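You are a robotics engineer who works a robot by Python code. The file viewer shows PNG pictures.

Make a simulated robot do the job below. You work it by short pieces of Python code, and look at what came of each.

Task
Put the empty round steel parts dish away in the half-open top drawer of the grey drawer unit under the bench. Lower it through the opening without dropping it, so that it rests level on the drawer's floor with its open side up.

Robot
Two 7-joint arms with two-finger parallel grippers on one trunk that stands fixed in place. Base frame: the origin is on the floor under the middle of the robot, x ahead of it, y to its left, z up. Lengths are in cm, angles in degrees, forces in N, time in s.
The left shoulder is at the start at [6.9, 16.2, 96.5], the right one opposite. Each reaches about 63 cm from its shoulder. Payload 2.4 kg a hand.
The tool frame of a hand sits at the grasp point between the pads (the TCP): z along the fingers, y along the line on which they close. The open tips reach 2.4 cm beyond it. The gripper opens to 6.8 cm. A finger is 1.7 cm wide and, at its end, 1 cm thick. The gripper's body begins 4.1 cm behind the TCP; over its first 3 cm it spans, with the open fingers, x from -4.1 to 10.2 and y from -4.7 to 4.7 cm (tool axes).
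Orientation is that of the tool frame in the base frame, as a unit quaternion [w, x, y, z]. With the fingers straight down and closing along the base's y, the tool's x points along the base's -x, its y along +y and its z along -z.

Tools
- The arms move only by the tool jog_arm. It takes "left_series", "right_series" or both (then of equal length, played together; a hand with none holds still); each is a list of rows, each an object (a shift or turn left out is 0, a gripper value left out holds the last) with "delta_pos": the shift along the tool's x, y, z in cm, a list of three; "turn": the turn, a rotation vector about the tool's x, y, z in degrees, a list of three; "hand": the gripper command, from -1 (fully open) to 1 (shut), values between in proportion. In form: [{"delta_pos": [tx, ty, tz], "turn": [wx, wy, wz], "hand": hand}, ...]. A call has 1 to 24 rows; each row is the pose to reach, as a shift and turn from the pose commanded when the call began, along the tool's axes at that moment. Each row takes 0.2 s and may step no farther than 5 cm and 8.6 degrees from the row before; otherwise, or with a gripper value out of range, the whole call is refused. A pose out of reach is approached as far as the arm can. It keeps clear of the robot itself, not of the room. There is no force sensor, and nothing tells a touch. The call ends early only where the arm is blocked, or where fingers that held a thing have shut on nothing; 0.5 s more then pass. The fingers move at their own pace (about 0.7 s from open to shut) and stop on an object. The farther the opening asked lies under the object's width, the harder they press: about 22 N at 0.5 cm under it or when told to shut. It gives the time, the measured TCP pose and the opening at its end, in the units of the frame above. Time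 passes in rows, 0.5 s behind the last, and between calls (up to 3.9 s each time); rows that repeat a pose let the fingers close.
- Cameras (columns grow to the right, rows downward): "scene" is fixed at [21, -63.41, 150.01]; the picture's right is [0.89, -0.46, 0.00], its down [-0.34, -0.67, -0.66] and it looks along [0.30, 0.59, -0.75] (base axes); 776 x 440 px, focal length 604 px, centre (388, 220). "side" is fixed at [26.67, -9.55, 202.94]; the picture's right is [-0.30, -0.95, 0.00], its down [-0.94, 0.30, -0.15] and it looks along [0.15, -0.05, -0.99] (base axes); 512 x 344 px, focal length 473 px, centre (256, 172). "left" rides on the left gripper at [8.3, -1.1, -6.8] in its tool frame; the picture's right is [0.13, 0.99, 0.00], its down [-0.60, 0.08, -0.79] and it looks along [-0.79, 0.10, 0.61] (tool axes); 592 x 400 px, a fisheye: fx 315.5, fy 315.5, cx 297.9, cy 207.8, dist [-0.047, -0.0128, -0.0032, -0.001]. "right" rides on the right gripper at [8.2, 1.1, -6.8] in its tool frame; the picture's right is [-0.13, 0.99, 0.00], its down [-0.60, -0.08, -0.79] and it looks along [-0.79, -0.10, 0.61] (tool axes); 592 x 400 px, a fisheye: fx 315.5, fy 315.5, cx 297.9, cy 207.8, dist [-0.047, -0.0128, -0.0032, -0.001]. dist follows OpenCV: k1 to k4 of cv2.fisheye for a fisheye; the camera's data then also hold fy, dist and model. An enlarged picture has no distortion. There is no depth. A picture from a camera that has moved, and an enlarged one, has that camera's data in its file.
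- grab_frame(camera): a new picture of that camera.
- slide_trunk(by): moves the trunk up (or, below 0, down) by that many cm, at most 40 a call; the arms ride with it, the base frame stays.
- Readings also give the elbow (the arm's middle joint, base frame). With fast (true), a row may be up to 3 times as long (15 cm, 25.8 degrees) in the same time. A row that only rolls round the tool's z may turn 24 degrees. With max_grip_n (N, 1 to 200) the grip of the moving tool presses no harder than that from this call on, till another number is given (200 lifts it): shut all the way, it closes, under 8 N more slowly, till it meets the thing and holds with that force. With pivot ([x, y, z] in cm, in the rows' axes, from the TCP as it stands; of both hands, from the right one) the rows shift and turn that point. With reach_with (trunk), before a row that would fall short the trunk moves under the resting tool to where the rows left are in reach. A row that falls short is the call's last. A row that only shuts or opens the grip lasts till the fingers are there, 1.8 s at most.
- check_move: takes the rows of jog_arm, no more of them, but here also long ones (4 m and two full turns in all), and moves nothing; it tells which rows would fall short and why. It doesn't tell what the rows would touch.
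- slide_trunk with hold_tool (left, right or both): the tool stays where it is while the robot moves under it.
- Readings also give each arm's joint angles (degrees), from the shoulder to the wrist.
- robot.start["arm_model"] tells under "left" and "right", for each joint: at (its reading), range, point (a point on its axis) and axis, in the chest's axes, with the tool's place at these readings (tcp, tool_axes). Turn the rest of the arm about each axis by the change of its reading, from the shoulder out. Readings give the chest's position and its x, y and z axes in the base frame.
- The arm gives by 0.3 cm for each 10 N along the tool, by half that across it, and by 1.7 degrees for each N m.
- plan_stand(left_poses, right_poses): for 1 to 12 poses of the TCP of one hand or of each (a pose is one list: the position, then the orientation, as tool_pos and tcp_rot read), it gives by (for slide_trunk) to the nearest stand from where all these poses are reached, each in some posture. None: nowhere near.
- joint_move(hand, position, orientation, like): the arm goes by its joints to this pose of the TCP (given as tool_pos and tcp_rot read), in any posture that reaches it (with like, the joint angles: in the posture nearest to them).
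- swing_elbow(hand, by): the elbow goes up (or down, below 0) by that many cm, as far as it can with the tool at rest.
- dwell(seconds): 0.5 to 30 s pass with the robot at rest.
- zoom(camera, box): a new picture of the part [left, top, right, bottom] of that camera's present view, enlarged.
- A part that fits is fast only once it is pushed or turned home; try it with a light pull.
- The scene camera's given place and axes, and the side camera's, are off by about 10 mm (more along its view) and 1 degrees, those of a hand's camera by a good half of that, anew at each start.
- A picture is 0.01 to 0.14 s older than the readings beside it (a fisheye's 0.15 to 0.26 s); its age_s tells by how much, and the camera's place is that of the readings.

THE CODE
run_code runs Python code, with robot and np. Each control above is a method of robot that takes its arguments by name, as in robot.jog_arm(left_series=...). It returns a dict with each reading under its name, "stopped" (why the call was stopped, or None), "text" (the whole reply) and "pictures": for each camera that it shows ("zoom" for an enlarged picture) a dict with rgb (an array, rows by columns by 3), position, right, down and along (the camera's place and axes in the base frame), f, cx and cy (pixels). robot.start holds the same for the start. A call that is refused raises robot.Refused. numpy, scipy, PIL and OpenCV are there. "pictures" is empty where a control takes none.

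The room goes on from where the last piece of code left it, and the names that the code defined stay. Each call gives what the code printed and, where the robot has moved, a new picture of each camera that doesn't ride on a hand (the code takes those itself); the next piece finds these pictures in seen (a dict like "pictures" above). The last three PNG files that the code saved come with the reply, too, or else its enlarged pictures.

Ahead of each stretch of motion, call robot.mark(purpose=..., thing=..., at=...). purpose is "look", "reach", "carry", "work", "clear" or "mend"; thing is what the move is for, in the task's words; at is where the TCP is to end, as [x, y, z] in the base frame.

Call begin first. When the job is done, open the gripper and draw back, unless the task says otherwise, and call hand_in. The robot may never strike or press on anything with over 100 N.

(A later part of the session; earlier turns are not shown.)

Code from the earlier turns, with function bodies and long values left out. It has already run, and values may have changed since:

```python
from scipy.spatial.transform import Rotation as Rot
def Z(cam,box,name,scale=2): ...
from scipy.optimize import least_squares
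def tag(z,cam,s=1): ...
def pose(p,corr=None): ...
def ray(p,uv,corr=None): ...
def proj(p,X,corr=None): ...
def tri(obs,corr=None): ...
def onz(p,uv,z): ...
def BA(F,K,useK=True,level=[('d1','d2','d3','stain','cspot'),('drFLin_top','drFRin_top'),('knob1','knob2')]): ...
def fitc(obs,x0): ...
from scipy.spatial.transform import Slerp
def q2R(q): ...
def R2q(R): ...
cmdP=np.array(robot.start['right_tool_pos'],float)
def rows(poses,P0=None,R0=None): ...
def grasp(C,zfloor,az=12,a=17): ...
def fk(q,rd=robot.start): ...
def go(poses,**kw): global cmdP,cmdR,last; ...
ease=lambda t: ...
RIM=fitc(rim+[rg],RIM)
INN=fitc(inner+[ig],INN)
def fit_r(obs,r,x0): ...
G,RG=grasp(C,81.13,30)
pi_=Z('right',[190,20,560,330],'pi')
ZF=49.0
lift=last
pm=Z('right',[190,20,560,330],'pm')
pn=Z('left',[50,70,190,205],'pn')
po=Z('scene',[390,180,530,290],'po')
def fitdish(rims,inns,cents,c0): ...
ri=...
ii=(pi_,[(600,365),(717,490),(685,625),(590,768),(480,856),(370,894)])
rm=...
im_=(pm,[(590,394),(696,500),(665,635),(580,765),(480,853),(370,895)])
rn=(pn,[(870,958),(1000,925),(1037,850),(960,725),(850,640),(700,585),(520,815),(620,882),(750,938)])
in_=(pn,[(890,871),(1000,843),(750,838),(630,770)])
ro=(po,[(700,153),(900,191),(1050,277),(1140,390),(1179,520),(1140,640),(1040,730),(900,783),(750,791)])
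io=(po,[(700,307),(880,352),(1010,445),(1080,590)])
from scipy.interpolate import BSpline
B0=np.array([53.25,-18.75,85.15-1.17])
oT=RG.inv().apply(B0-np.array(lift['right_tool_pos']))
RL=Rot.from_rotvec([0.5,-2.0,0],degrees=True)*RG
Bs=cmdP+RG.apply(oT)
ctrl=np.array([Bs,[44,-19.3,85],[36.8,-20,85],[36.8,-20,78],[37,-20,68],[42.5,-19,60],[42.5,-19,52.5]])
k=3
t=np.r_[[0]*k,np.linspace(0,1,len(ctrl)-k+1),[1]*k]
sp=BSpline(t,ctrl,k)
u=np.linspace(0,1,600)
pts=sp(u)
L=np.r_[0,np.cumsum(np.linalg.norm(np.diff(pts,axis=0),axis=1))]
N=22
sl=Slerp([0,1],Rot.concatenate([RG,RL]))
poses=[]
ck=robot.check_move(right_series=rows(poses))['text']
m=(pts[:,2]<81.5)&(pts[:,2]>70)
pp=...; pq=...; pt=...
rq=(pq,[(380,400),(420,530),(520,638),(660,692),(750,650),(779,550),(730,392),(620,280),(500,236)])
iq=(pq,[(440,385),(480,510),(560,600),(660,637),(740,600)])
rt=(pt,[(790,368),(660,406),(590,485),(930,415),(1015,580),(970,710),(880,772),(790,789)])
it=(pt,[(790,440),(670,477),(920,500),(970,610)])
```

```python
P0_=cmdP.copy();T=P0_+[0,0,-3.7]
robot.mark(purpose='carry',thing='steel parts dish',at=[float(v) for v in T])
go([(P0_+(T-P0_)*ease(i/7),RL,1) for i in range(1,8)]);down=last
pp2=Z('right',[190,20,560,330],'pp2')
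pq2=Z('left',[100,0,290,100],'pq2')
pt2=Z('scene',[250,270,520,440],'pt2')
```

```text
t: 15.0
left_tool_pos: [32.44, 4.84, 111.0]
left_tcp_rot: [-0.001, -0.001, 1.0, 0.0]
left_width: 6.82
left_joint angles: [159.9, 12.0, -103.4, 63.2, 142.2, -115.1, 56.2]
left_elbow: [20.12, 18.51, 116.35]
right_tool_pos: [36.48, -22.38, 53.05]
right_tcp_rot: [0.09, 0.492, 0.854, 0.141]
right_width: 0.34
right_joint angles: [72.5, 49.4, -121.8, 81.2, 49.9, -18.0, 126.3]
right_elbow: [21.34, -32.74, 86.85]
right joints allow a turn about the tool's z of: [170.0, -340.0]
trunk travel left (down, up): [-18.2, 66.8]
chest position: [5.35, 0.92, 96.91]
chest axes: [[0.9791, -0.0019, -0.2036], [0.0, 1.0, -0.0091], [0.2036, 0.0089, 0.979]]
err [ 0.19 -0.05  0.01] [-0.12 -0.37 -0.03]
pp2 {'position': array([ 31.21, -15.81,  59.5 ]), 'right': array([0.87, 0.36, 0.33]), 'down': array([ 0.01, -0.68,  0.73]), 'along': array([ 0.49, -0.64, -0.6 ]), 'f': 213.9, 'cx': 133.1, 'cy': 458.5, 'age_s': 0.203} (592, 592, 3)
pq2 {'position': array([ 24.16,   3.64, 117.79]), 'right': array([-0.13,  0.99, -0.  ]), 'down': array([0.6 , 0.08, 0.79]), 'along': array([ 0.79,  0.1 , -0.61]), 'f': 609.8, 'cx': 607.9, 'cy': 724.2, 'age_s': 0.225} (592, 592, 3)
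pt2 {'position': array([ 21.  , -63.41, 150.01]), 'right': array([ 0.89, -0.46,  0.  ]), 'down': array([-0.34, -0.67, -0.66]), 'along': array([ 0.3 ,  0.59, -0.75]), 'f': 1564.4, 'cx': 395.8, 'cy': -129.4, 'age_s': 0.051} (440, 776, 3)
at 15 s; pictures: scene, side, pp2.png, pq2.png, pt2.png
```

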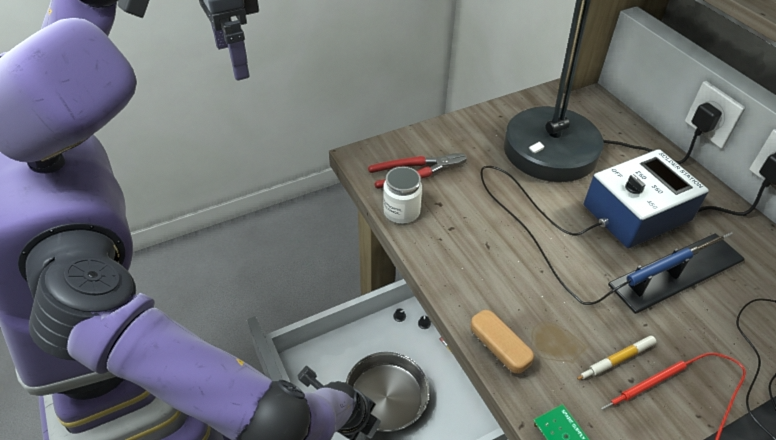

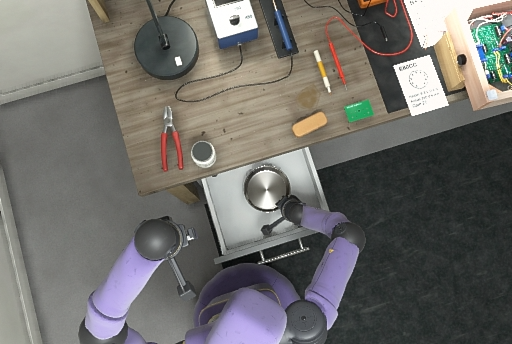

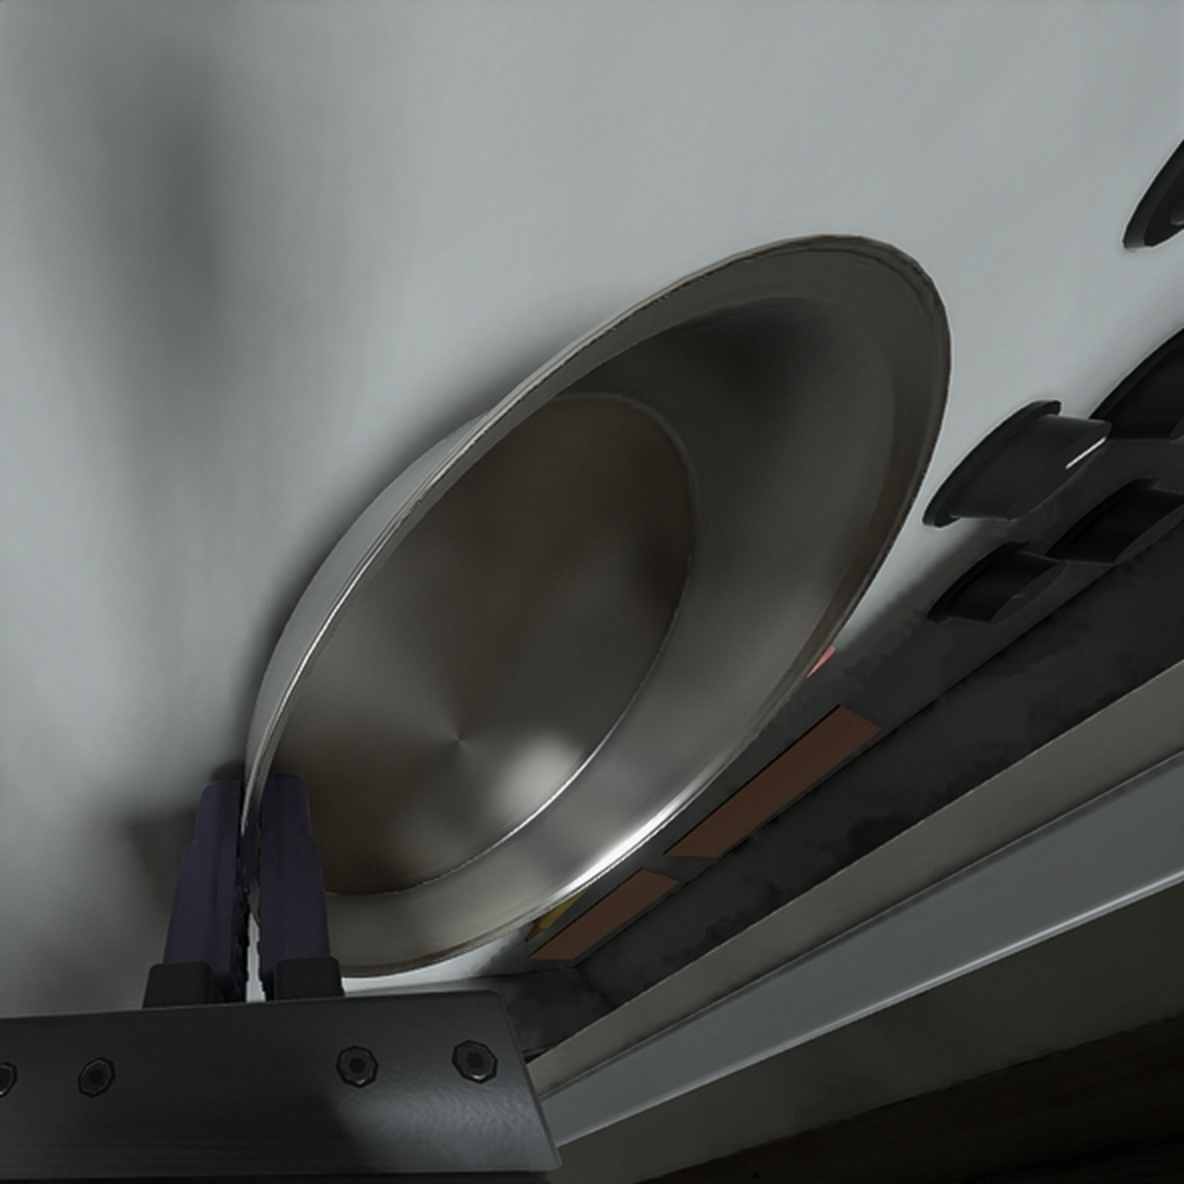

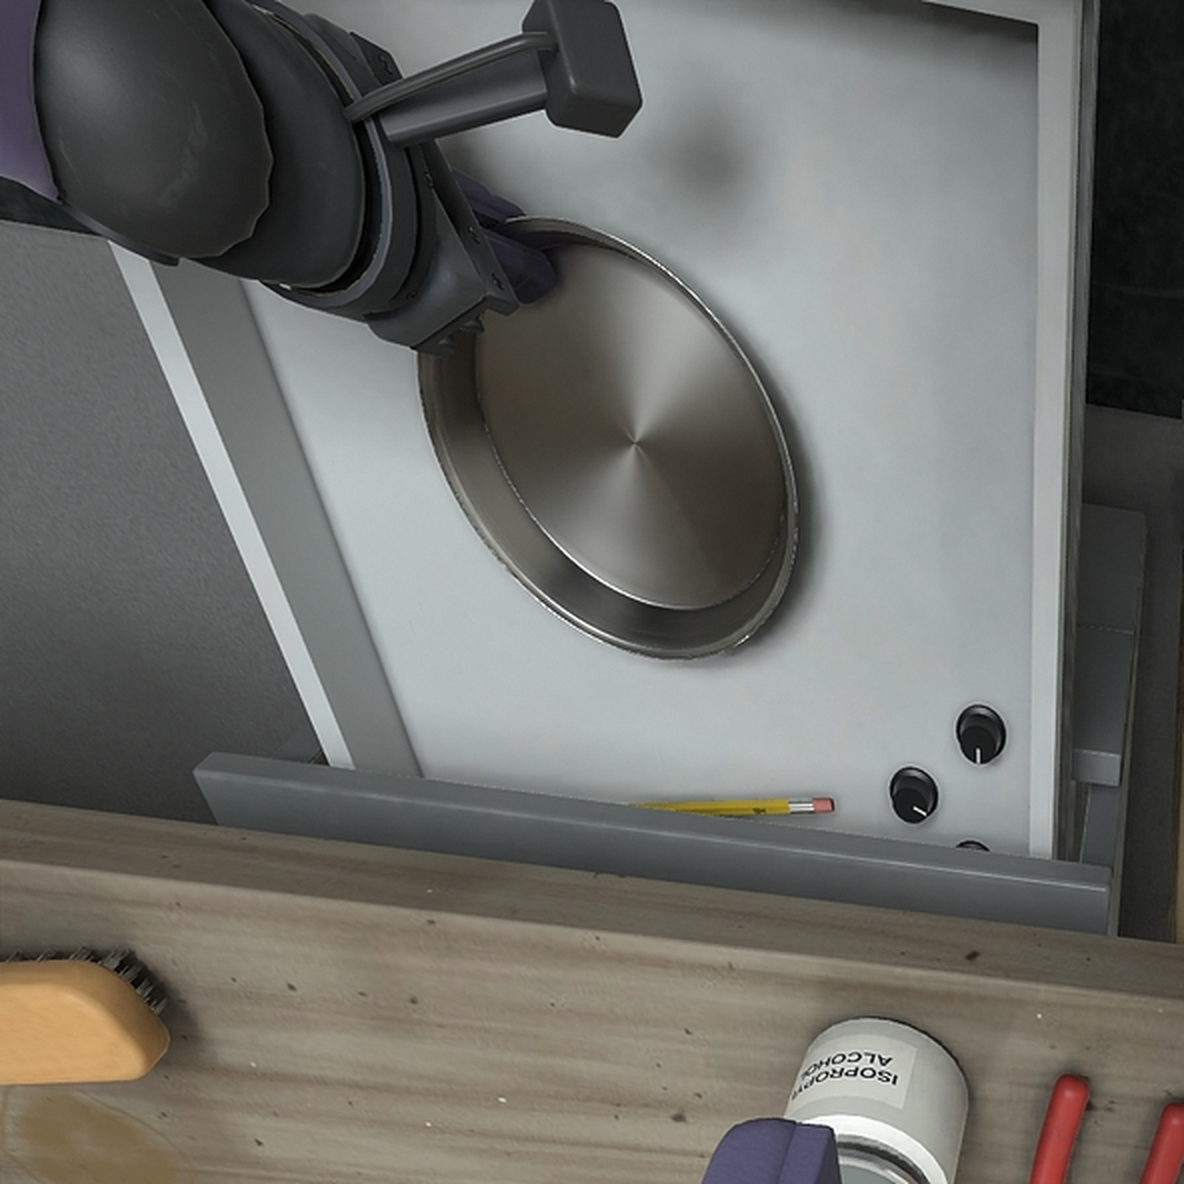

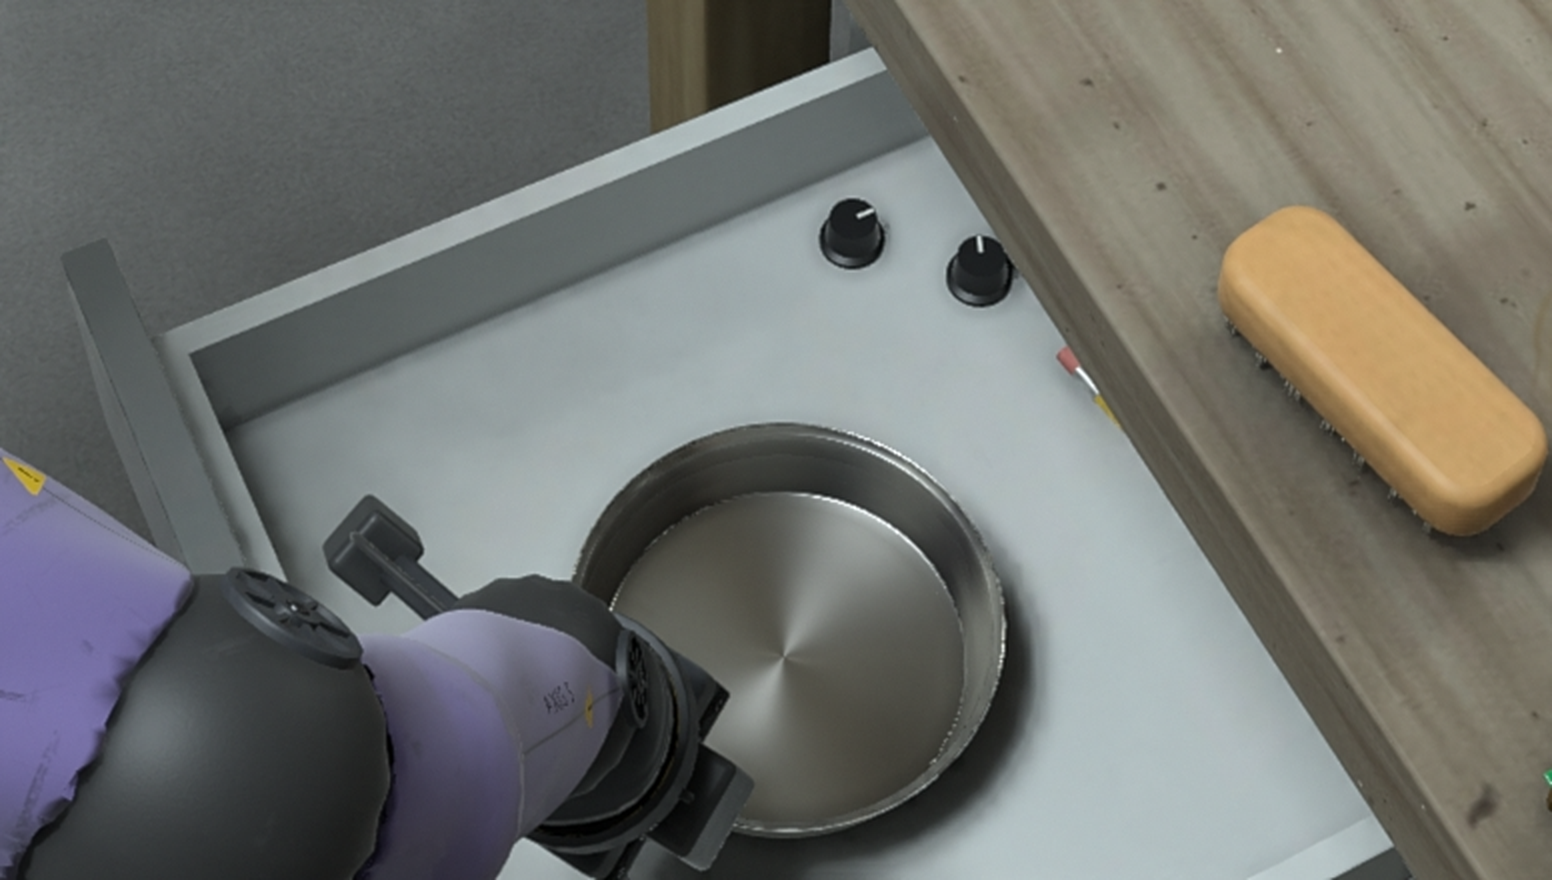

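```python
print('dish',tri([(pq2,(636,442)),(pt2,(784,657))]))
tz=RL.apply([0,0,1]);P0_=cmdP.copy();Cn=P0_-11*tz;E=Cn+[0,0,12]
robot.mark(purpose='clear',thing='steel parts dish',at=[float(v) for v in E])
poses=[(P0_,RL,0.0)];N=12
for i in range(1,N+1):
    s=ease(i/N);poses.append(((1-s)**2*P0_+2*s*(1-s)*Cn+s*s*E,RL,0.0 if i<6 else -1.0))
print(robot.check_move(right_series=rows(poses))['text'])
go(poses)
pq3=Z('left',[100,0,290,100],'pq3')
pt3=Z('scene',[250,270,520,440],'pt3')
ps3=Z('side',[180,135,360,275],'ps3')
```

```text
dish (array([ 42.38, -19.12,  50.31]), [0.02, 0.02])
every row is in reach
t: 19.2
left_tool_pos: [32.43, 4.84, 111.01]
left_tcp_rot: [-0.001, -0.001, 1.0, 0.0]
left_width: 6.82
left_joint angles: [159.8, 12.1, -103.5, 63.3, 142.2, -115.1, 56.1]
left_elbow: [20.26, 18.92, 116.43]
right_tool_pos: [33.18, -24.1, 75.27]
right_tcp_rot: [0.086, 0.492, 0.855, 0.14]
right_width: 6.81
right_joint angles: [107.6, 87.4, -111.6, 128.9, 75.3, -59.1, 104.4]
right_elbow: [10.44, -39.9, 95.71]
right joints allow a turn about the tool's z of: [60.0, -280.0]
trunk travel left (down, up): [-18.2, 66.8]
chest position: [5.32, 0.91, 96.93]
chest axes: [[0.9792, -0.0018, -0.2028], [0.0, 1.0, -0.0087], [0.2028, 0.0085, 0.9792]]
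err [ 0.04 -0.07 -0.17] [-0.01  0.08  0.08]
pq3 {'position': array([ 24.16,   3.63, 117.8 ]), 'right': array([-0.13,  0.99, -0.  ]), 'down': array([0.6 , 0.08, 0.79]), 'along': array([ 0.79,  0.1 , -0.61]), 'f': 609.8, 'cx': 607.9, 'cy': 724.2, 'age_s': 0.208} (592, 592, 3)
pt3 {'position': array([ 21.  , -63.41, 150.01]), 'right': array([ 0.89, -0.46,  0.  ]), 'down': array([-0.34, -0.67, -0.66]), 'along': array([ 0.3 ,  0.59, -0.75]), 'f': 1564.4, 'cx': 395.8, 'cy': -129.4, 'age_s': 0.067} (440, 776, 3)
ps3 {'position': array([ 26.67,  -9.55, 202.94]), 'right': array([-0.3 , -0.95,  0.  ]), 'down': array([-0.94,  0.3 , -0.15]), 'along': array([ 0.15, -0.05, -0.99]), 'f': 1161.2, 'cx': 221.6, 'cy': 90.9, 'age_s': 0.079} (344, 512, 3)
at 19 s; pictures: scene, side, pq3.png, pt3.png, ps3.png
```

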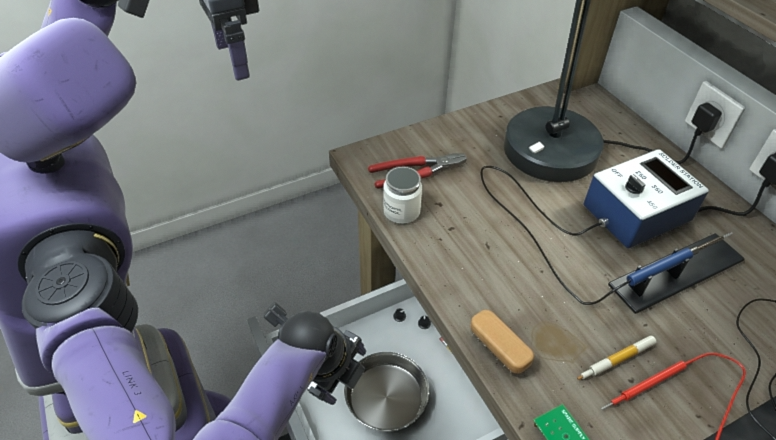

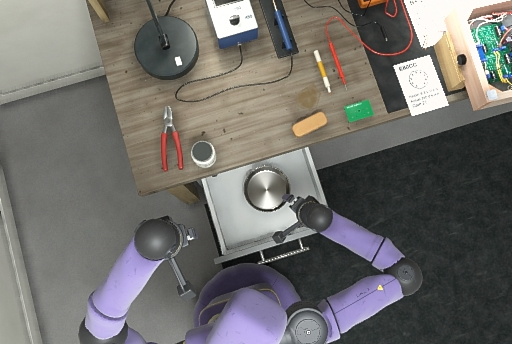

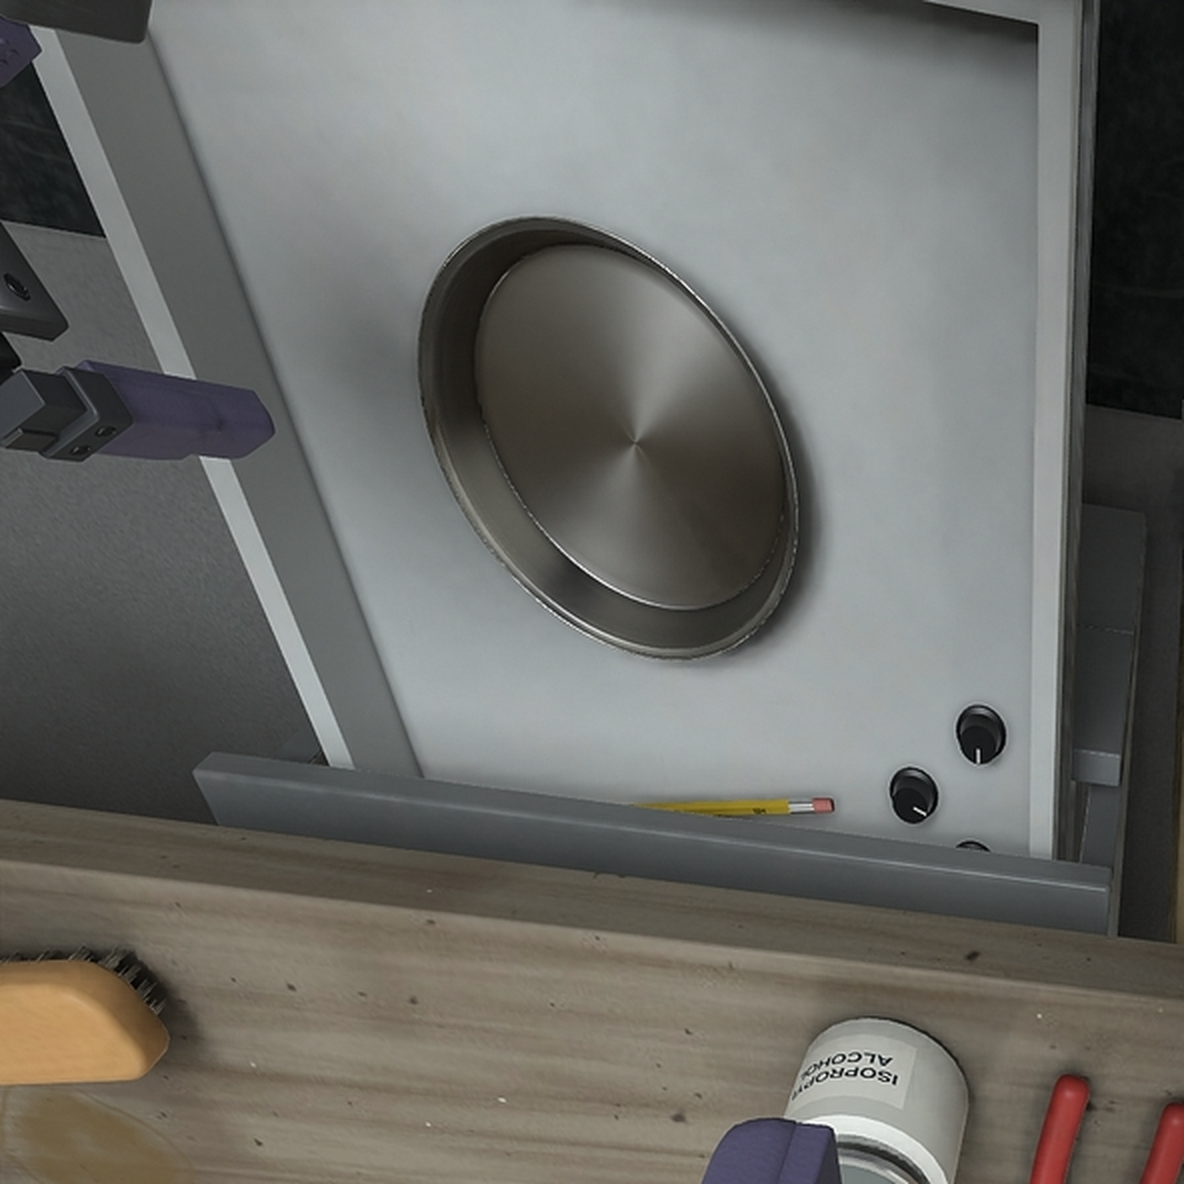

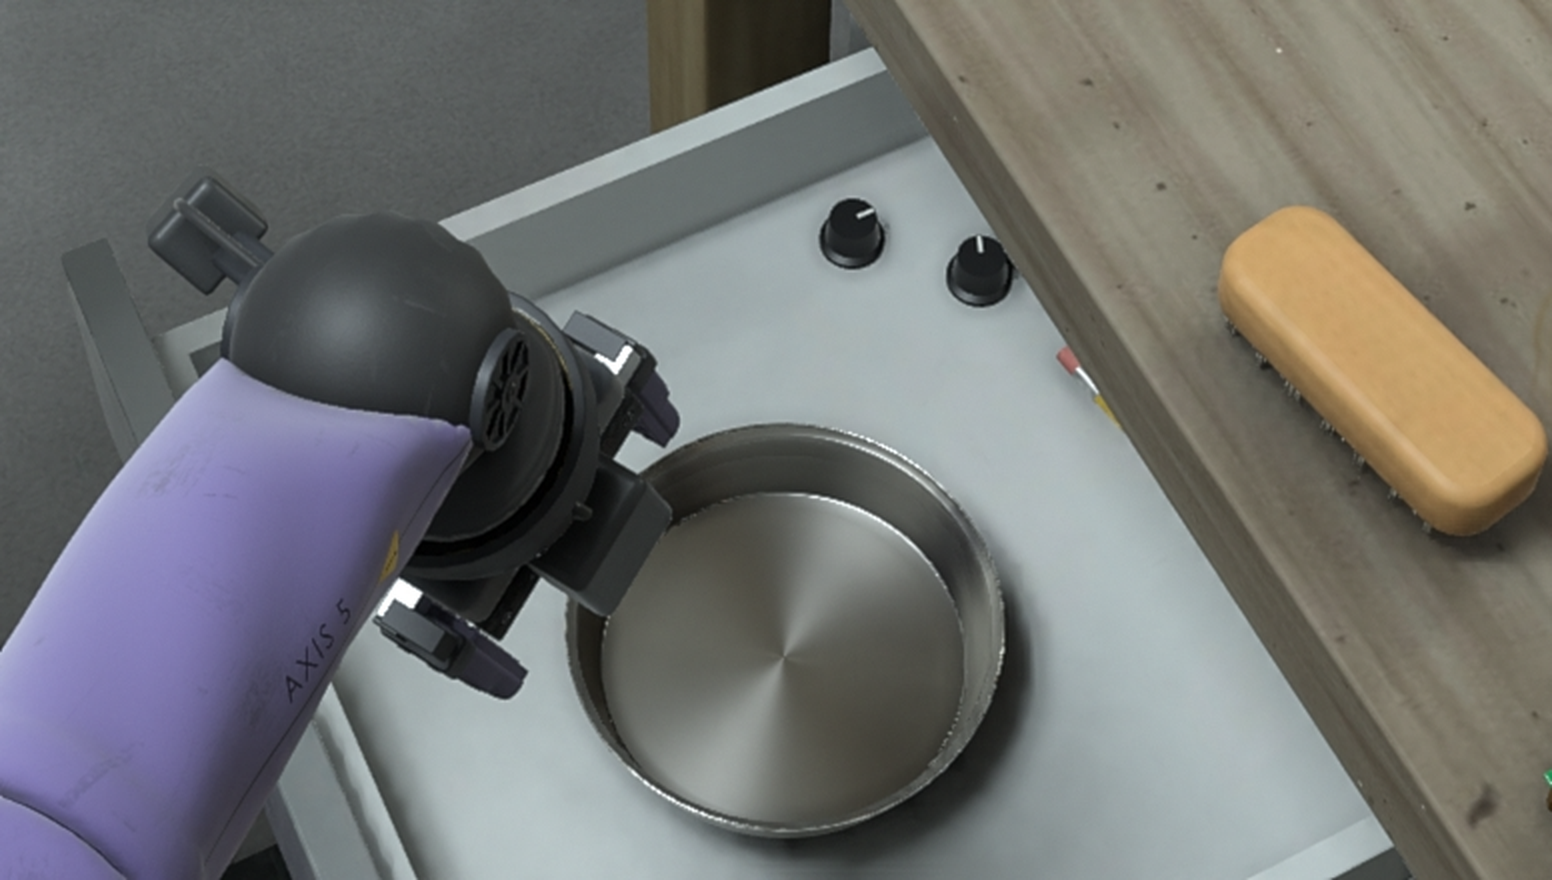

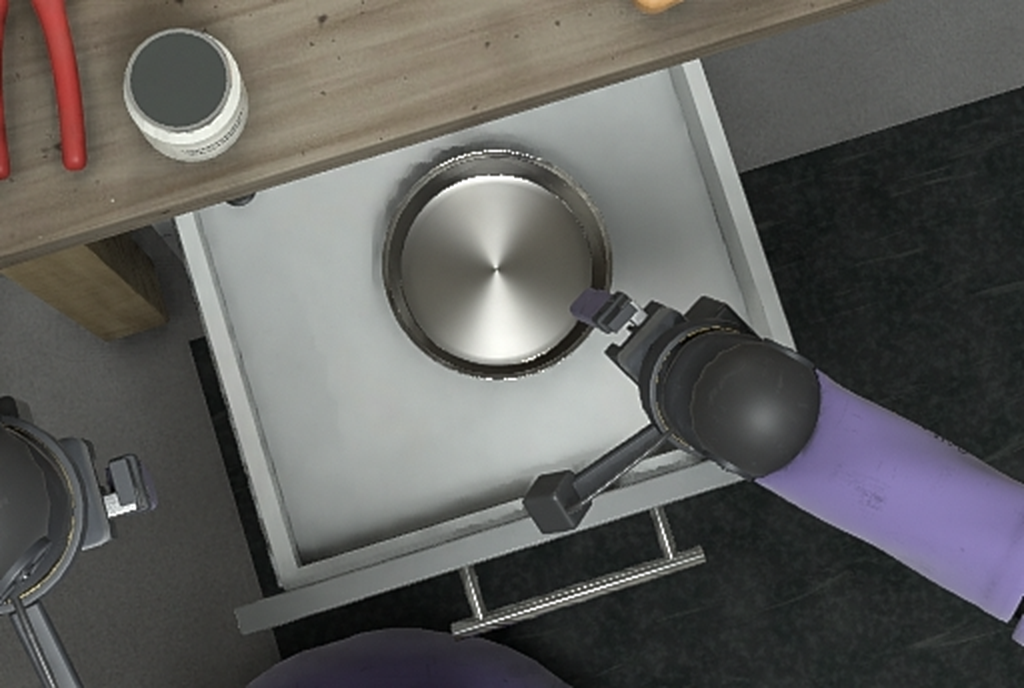

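Request:
hand_in()

```text
Handed in.
```

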